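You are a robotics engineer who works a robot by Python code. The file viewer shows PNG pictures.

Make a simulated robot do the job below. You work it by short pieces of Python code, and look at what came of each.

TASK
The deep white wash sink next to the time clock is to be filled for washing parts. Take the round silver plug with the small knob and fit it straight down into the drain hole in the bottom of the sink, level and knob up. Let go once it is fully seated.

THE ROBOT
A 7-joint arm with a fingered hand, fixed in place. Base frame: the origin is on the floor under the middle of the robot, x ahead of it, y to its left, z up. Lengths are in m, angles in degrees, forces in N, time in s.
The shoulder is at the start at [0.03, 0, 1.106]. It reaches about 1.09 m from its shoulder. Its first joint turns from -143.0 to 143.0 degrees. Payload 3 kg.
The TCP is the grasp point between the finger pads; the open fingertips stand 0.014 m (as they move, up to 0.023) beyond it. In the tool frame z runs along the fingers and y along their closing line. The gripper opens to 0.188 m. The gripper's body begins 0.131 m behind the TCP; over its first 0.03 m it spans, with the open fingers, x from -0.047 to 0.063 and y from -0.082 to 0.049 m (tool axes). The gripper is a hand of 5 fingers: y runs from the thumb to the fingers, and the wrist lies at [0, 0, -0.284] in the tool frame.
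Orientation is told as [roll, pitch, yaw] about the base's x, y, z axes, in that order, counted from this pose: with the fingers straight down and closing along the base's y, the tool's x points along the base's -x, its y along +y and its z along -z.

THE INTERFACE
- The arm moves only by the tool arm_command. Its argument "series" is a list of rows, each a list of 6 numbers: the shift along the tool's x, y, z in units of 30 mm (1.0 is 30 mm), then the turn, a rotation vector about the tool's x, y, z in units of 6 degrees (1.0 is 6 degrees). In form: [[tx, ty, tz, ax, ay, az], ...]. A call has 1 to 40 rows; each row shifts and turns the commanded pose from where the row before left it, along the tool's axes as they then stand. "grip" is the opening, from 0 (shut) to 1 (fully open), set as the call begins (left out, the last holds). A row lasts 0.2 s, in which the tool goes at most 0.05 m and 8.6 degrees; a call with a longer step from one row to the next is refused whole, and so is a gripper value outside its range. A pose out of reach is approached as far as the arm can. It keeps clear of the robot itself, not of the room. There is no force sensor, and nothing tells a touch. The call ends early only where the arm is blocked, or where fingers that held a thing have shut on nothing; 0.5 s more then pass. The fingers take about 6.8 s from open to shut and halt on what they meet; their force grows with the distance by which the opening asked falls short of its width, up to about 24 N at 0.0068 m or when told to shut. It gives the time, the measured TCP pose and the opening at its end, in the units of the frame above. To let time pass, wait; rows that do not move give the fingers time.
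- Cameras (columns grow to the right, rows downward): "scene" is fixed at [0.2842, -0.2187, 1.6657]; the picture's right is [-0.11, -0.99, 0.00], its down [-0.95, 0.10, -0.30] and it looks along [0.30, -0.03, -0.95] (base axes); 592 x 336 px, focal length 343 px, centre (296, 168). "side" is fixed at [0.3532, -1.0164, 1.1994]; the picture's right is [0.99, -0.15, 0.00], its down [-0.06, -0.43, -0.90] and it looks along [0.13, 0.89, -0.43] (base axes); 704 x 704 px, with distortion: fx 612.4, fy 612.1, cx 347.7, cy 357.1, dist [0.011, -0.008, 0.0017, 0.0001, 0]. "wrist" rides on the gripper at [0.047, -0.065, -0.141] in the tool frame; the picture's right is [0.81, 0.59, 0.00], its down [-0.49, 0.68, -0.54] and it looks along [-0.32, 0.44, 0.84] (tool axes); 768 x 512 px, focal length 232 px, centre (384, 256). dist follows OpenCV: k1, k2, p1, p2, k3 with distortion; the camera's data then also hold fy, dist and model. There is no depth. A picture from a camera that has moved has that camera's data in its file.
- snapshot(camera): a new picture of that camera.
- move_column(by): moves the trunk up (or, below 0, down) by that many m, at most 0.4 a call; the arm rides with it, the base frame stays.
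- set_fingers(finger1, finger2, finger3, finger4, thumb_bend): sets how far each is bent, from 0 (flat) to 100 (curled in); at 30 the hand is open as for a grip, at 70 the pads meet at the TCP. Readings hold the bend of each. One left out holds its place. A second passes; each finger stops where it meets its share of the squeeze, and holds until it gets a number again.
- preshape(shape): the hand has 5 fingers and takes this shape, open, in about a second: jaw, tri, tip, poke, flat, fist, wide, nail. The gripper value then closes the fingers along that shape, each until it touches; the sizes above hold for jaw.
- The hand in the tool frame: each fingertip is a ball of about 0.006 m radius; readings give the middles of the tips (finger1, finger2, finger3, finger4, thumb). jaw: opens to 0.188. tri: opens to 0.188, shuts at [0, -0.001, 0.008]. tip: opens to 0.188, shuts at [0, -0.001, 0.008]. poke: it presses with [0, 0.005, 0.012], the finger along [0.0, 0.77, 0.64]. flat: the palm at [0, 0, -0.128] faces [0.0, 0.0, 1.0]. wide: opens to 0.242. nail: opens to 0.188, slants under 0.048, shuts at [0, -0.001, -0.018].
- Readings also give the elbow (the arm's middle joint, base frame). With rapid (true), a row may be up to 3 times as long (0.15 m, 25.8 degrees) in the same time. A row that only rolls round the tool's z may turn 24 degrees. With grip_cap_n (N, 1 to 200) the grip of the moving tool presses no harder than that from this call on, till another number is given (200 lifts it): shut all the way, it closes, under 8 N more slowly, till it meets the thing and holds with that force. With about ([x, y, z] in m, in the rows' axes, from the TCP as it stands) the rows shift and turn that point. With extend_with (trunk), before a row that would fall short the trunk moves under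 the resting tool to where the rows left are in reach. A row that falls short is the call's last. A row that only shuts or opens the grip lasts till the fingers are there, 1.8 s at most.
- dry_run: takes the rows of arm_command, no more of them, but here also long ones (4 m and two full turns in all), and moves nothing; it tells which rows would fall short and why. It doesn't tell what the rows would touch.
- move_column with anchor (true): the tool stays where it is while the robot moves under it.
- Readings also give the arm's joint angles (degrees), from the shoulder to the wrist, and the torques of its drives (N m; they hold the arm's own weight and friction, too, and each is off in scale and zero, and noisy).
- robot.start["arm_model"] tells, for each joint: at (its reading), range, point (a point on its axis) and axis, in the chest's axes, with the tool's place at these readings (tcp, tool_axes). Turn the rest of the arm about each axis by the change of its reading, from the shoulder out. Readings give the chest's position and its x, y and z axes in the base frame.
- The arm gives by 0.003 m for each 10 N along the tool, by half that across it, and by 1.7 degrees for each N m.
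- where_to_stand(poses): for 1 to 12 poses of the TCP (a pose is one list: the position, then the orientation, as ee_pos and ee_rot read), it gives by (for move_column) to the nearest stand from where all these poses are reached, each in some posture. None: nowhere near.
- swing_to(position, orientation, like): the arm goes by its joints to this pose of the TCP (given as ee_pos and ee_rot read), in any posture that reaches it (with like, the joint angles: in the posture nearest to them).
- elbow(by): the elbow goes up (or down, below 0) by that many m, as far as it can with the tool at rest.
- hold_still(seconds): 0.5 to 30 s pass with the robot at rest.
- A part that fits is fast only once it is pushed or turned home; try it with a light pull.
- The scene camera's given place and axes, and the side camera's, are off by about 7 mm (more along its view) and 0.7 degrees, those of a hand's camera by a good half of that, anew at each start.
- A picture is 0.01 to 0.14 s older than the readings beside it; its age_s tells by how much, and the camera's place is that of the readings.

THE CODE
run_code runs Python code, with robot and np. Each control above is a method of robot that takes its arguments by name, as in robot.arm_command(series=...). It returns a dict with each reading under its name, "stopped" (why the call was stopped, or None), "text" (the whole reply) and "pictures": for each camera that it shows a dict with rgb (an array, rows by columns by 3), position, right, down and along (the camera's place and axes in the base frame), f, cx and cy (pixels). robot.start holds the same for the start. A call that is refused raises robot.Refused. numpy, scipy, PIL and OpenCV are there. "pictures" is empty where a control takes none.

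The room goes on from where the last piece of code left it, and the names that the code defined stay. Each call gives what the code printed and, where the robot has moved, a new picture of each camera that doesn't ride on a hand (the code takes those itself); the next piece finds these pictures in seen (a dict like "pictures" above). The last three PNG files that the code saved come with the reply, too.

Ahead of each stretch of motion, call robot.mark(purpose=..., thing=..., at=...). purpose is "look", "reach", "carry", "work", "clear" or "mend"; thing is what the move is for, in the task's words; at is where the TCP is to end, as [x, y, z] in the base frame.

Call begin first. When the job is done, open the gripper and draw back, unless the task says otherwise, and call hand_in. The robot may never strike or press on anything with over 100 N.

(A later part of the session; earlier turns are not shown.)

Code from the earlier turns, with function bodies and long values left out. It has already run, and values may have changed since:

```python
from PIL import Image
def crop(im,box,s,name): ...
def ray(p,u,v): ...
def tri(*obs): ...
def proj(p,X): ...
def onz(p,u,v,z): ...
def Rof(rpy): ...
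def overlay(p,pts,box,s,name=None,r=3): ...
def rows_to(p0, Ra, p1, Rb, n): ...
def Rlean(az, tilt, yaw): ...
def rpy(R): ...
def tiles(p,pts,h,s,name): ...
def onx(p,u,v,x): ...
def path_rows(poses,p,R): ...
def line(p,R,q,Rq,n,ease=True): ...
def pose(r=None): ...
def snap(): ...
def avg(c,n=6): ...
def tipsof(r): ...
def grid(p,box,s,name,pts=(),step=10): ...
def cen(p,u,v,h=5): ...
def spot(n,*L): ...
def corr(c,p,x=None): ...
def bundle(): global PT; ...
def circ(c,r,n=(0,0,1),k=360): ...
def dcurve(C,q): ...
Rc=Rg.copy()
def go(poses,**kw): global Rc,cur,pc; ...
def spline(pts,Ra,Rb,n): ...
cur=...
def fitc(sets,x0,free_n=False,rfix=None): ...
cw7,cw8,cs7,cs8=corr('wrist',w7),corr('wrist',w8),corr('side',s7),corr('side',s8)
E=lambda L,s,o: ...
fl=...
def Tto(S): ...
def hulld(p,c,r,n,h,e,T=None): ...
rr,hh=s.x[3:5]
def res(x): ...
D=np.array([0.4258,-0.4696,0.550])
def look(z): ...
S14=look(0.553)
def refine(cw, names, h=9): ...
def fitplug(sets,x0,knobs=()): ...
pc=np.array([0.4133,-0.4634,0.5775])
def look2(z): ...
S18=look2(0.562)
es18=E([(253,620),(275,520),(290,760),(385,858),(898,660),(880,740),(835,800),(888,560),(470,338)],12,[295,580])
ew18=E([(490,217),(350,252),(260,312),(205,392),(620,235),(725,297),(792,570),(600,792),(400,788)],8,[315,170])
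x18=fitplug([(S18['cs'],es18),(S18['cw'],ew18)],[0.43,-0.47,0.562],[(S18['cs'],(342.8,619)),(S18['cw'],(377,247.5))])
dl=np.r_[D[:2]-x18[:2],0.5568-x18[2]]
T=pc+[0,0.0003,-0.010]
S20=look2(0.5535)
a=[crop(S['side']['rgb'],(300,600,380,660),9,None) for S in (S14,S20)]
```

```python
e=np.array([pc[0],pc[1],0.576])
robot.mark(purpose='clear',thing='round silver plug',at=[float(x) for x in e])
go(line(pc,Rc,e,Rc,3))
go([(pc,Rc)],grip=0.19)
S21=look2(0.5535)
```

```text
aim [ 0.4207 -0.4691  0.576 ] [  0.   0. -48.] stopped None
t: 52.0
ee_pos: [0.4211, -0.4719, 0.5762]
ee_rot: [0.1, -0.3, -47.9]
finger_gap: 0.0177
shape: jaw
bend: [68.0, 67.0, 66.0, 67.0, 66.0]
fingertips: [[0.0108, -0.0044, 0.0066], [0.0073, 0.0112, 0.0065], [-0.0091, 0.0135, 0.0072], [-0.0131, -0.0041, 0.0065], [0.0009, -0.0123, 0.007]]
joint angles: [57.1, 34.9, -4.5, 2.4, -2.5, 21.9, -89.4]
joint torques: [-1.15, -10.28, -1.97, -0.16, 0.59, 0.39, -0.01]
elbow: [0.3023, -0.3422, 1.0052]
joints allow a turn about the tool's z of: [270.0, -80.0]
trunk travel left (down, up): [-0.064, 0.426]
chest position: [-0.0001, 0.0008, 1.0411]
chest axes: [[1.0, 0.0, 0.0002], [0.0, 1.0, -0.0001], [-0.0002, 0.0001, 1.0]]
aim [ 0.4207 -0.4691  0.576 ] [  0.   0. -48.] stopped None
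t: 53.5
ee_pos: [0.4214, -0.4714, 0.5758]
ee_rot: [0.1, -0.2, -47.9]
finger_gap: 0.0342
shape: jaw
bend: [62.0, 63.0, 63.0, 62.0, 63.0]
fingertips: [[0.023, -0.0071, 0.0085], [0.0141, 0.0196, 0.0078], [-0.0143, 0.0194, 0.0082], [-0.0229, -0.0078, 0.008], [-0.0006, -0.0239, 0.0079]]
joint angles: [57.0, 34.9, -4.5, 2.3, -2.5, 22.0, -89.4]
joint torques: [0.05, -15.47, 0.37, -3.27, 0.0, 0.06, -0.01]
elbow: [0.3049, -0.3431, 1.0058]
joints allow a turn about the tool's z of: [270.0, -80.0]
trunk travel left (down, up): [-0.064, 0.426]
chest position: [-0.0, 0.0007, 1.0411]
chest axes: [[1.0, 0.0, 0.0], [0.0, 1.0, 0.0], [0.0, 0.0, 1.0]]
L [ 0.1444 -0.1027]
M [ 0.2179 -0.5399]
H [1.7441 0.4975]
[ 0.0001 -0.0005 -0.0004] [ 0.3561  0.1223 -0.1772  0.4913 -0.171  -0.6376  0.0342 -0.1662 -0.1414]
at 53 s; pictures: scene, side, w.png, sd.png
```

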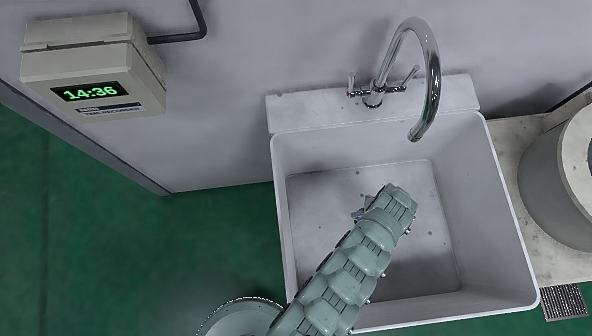

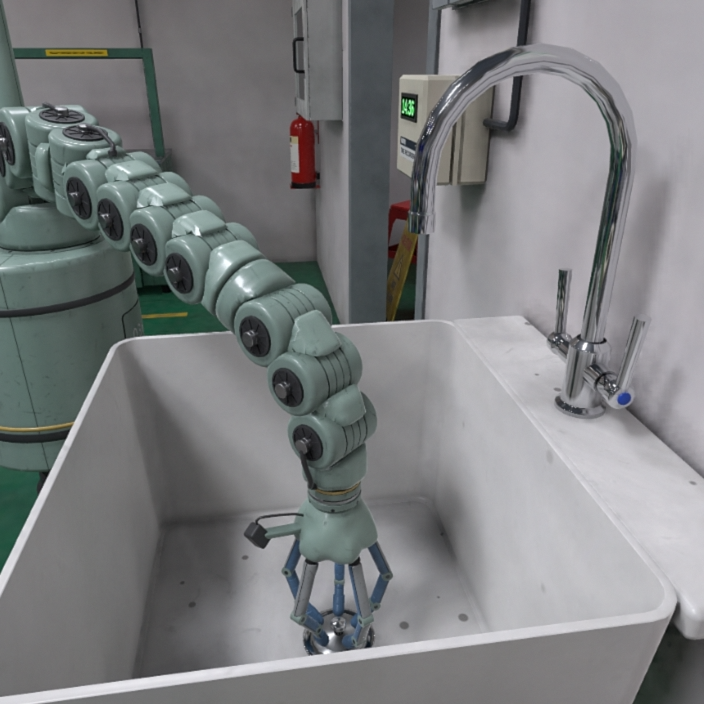

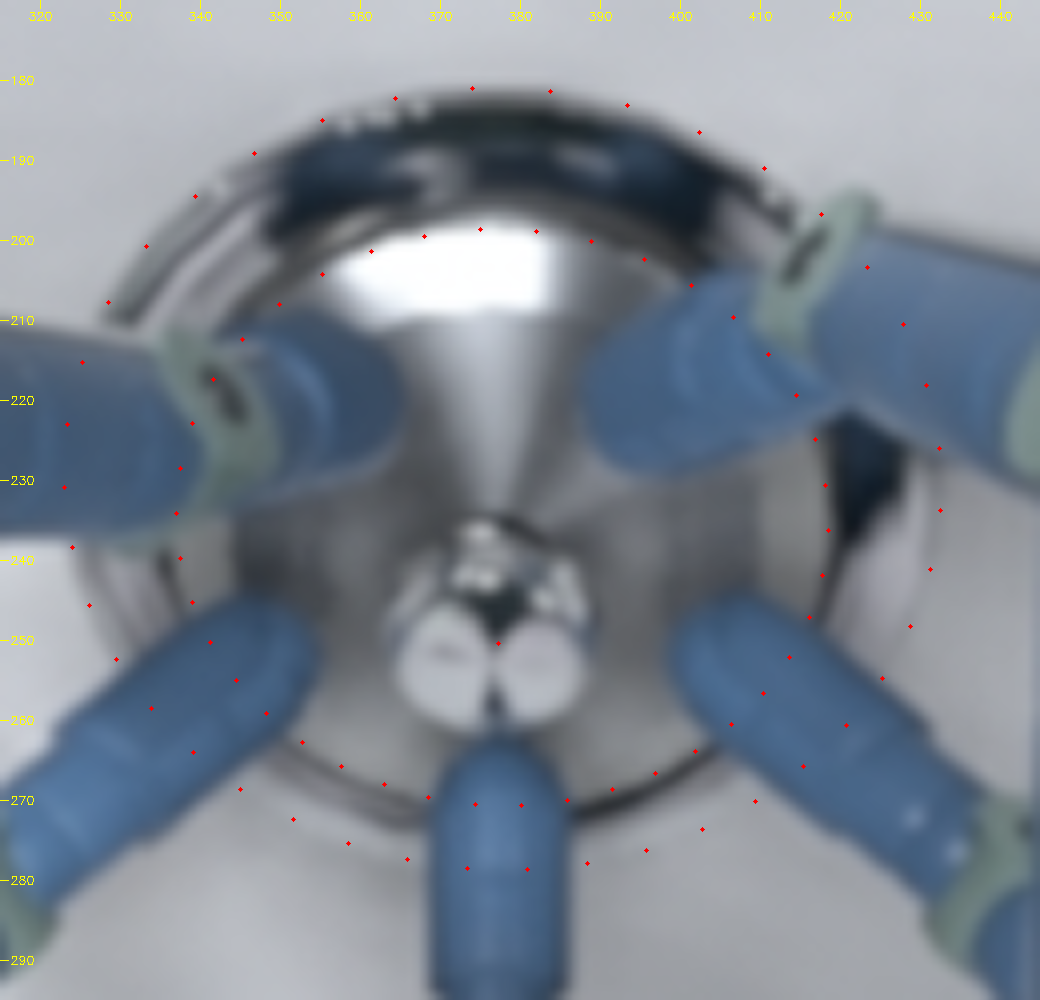

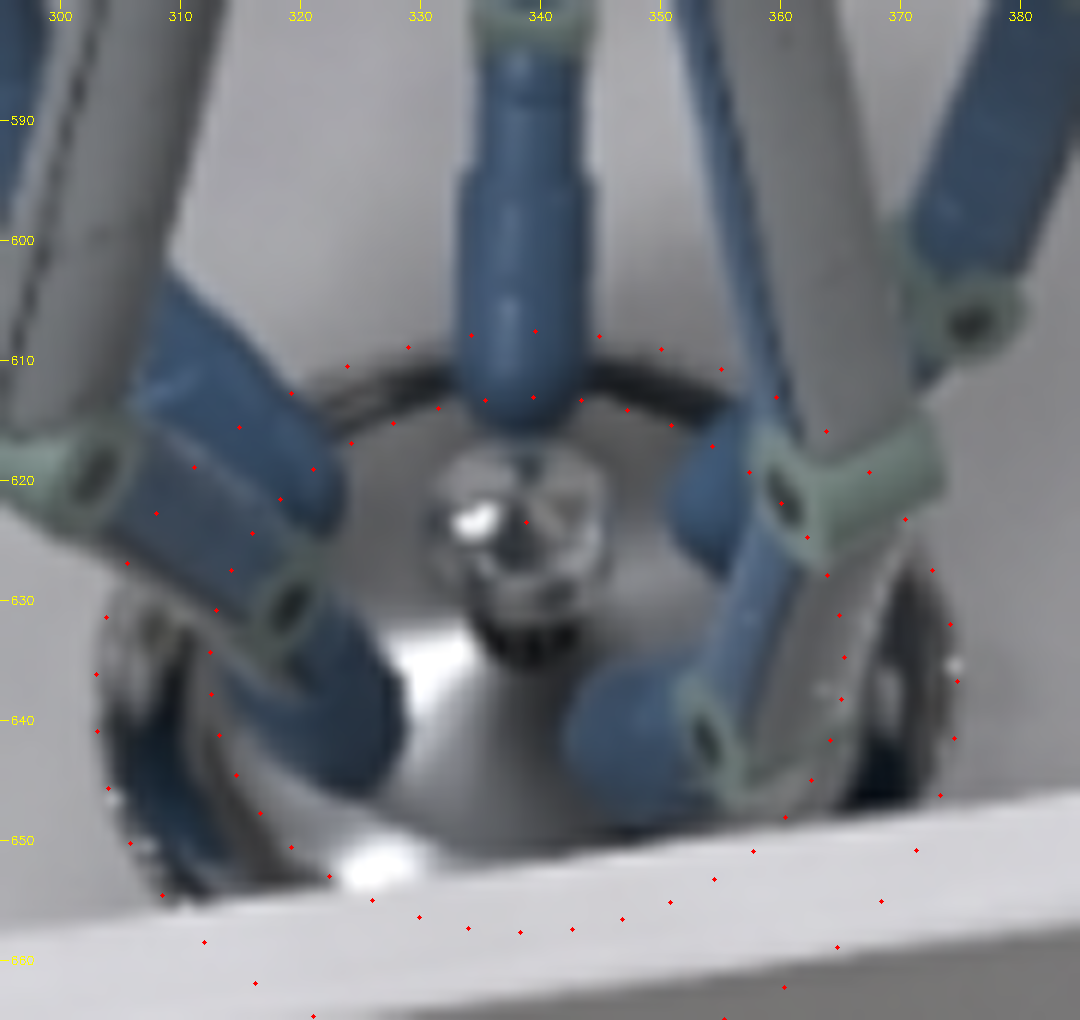

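```python
End=np.array([0.36,-0.36,0.90])
up=[(pc+[x,0,z],Rc) for x,z in ((0.0007,0.002),(0.0015,0.006),(0.002,0.012),(0.002,0.021),(0.001,0.035))]
q=up[-1][0]
for s in np.linspace(0,1,14)[1:]:
    s2=0.6*s+0.4*(3*s*s-2*s**3);l=1-(1-s2)**1.5;up.append((q+(End-q)*np.array([l,l,s2]),Rc))
d=robot.dry_run(series=path_rows(up,pc,Rc))['text'];print(d)
if d.startswith('every'):
    robot.mark(purpose='clear',thing='round silver plug',at=[float(x) for x in End])
    go(up,grip=0.3)
    S22={c:avg(c,6) for c in ['side','wrist']}
    pts=list(circ([D[0],D[1],0.5535],rr,k=24))+[[D[0],D[1],0.5728]]
    cw=refine(corr('wrist',S22['wrist']),['L','M','H'],7);u,v=proj(cw,D).astype(int)
    grid(cw,(u-40,v-40,u+40,v+40),10,'w.png',pts);grid(corr('side',S22['side']),(295,590,385,665),11,'sd.png',pts)
```

```text
every row is in reach
fingertips at the last pose, as now bent (base frame): [[0.339, -0.348, 0.891], [0.364, -0.338, 0.891], [0.383, -0.358, 0.891], [0.369, -0.383, 0.891], [0.341, -0.377, 0.891]]
aim [ 0.36 -0.36  0.9 ] [  0.   0. -48.] stopped None
t: 57.5
ee_pos: [0.3599, -0.3601, 0.8986]
ee_rot: [0.1, -0.3, -47.9]
finger_gap: 0.055
shape: jaw
bend: [58.0, 58.0, 58.0, 58.0, 59.0]
fingertips: [[0.0333, -0.0112, 0.0085], [0.0196, 0.0285, 0.0084], [-0.0198, 0.0275, 0.0078], [-0.032, -0.0102, 0.0076], [0.0006, -0.0339, 0.0073]]
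joint angles: [51.6, 12.5, -3.7, 19.8, 6.7, 21.0, -92.2]
joint torques: [0.48, -13.01, 1.52, -3.37, -0.08, -0.01, -0.01]
elbow: [0.2504, -0.2333, 1.3392]
joints allow a turn about the tool's z of: [270.0, -90.0]
trunk travel left (down, up): [-0.064, 0.426]
chest position: [0.0001, 0.0006, 1.0411]
chest axes: [[1.0, 0.0, -0.0001], [0.0, 1.0, 0.0001], [0.0001, -0.0001, 1.0]]
L [ 0.1487 -0.4946]
M [-0.0228 -0.665 ]
H [ 1.3455 -1.7977]
[ 0.0017 -0.0011 -0.0009] [ 0.1604 -0.3335  0.1095 -0.2111 -0.5826  0.8677  0.5821 -0.358  -0.2896]
at 57 s; pictures: scene, side, w.png, sd.png
```

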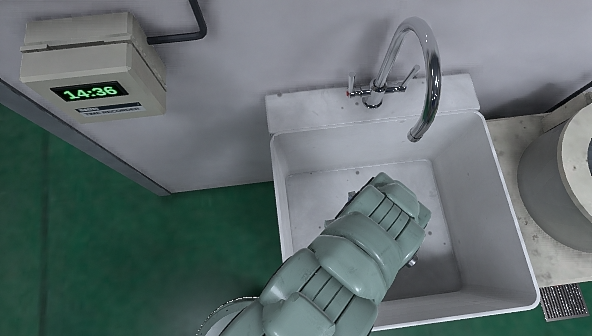

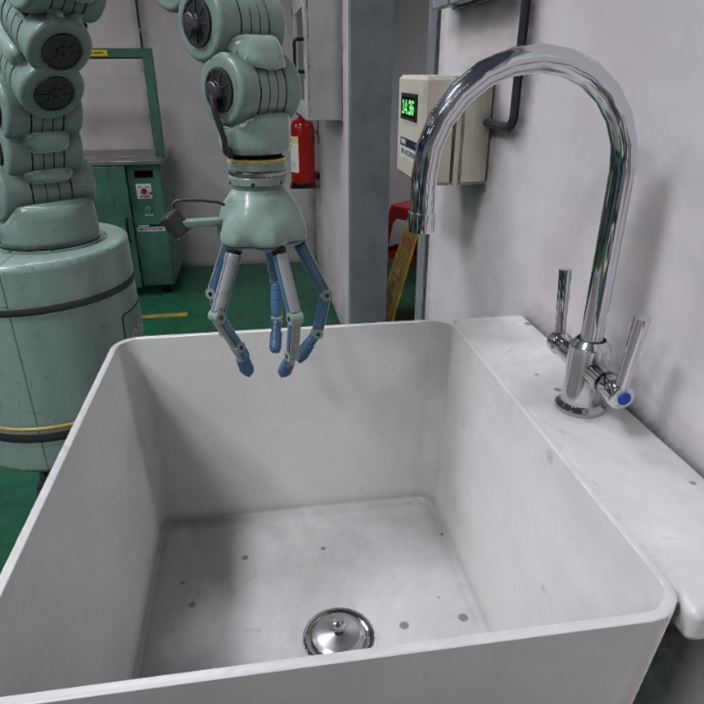

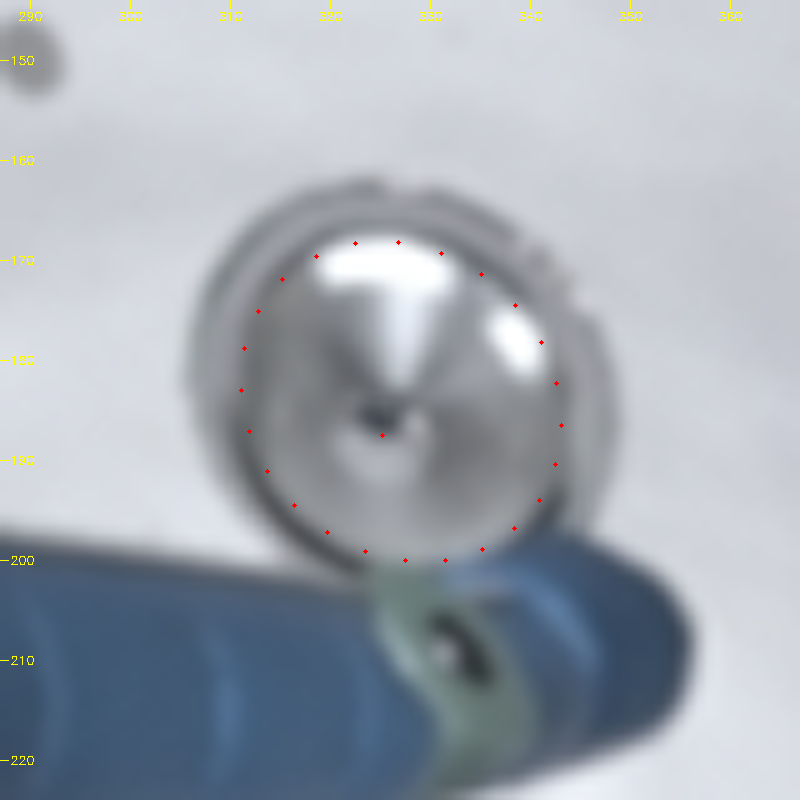

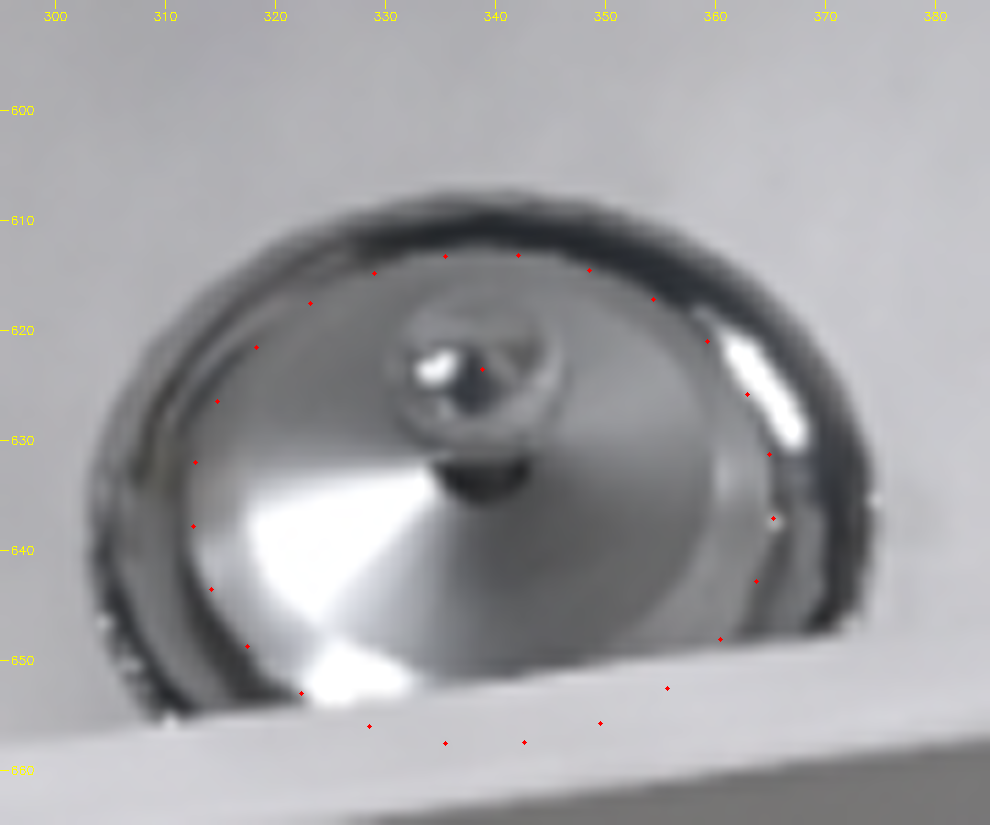

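Request:
hand_in()

```text
Handed in.
```

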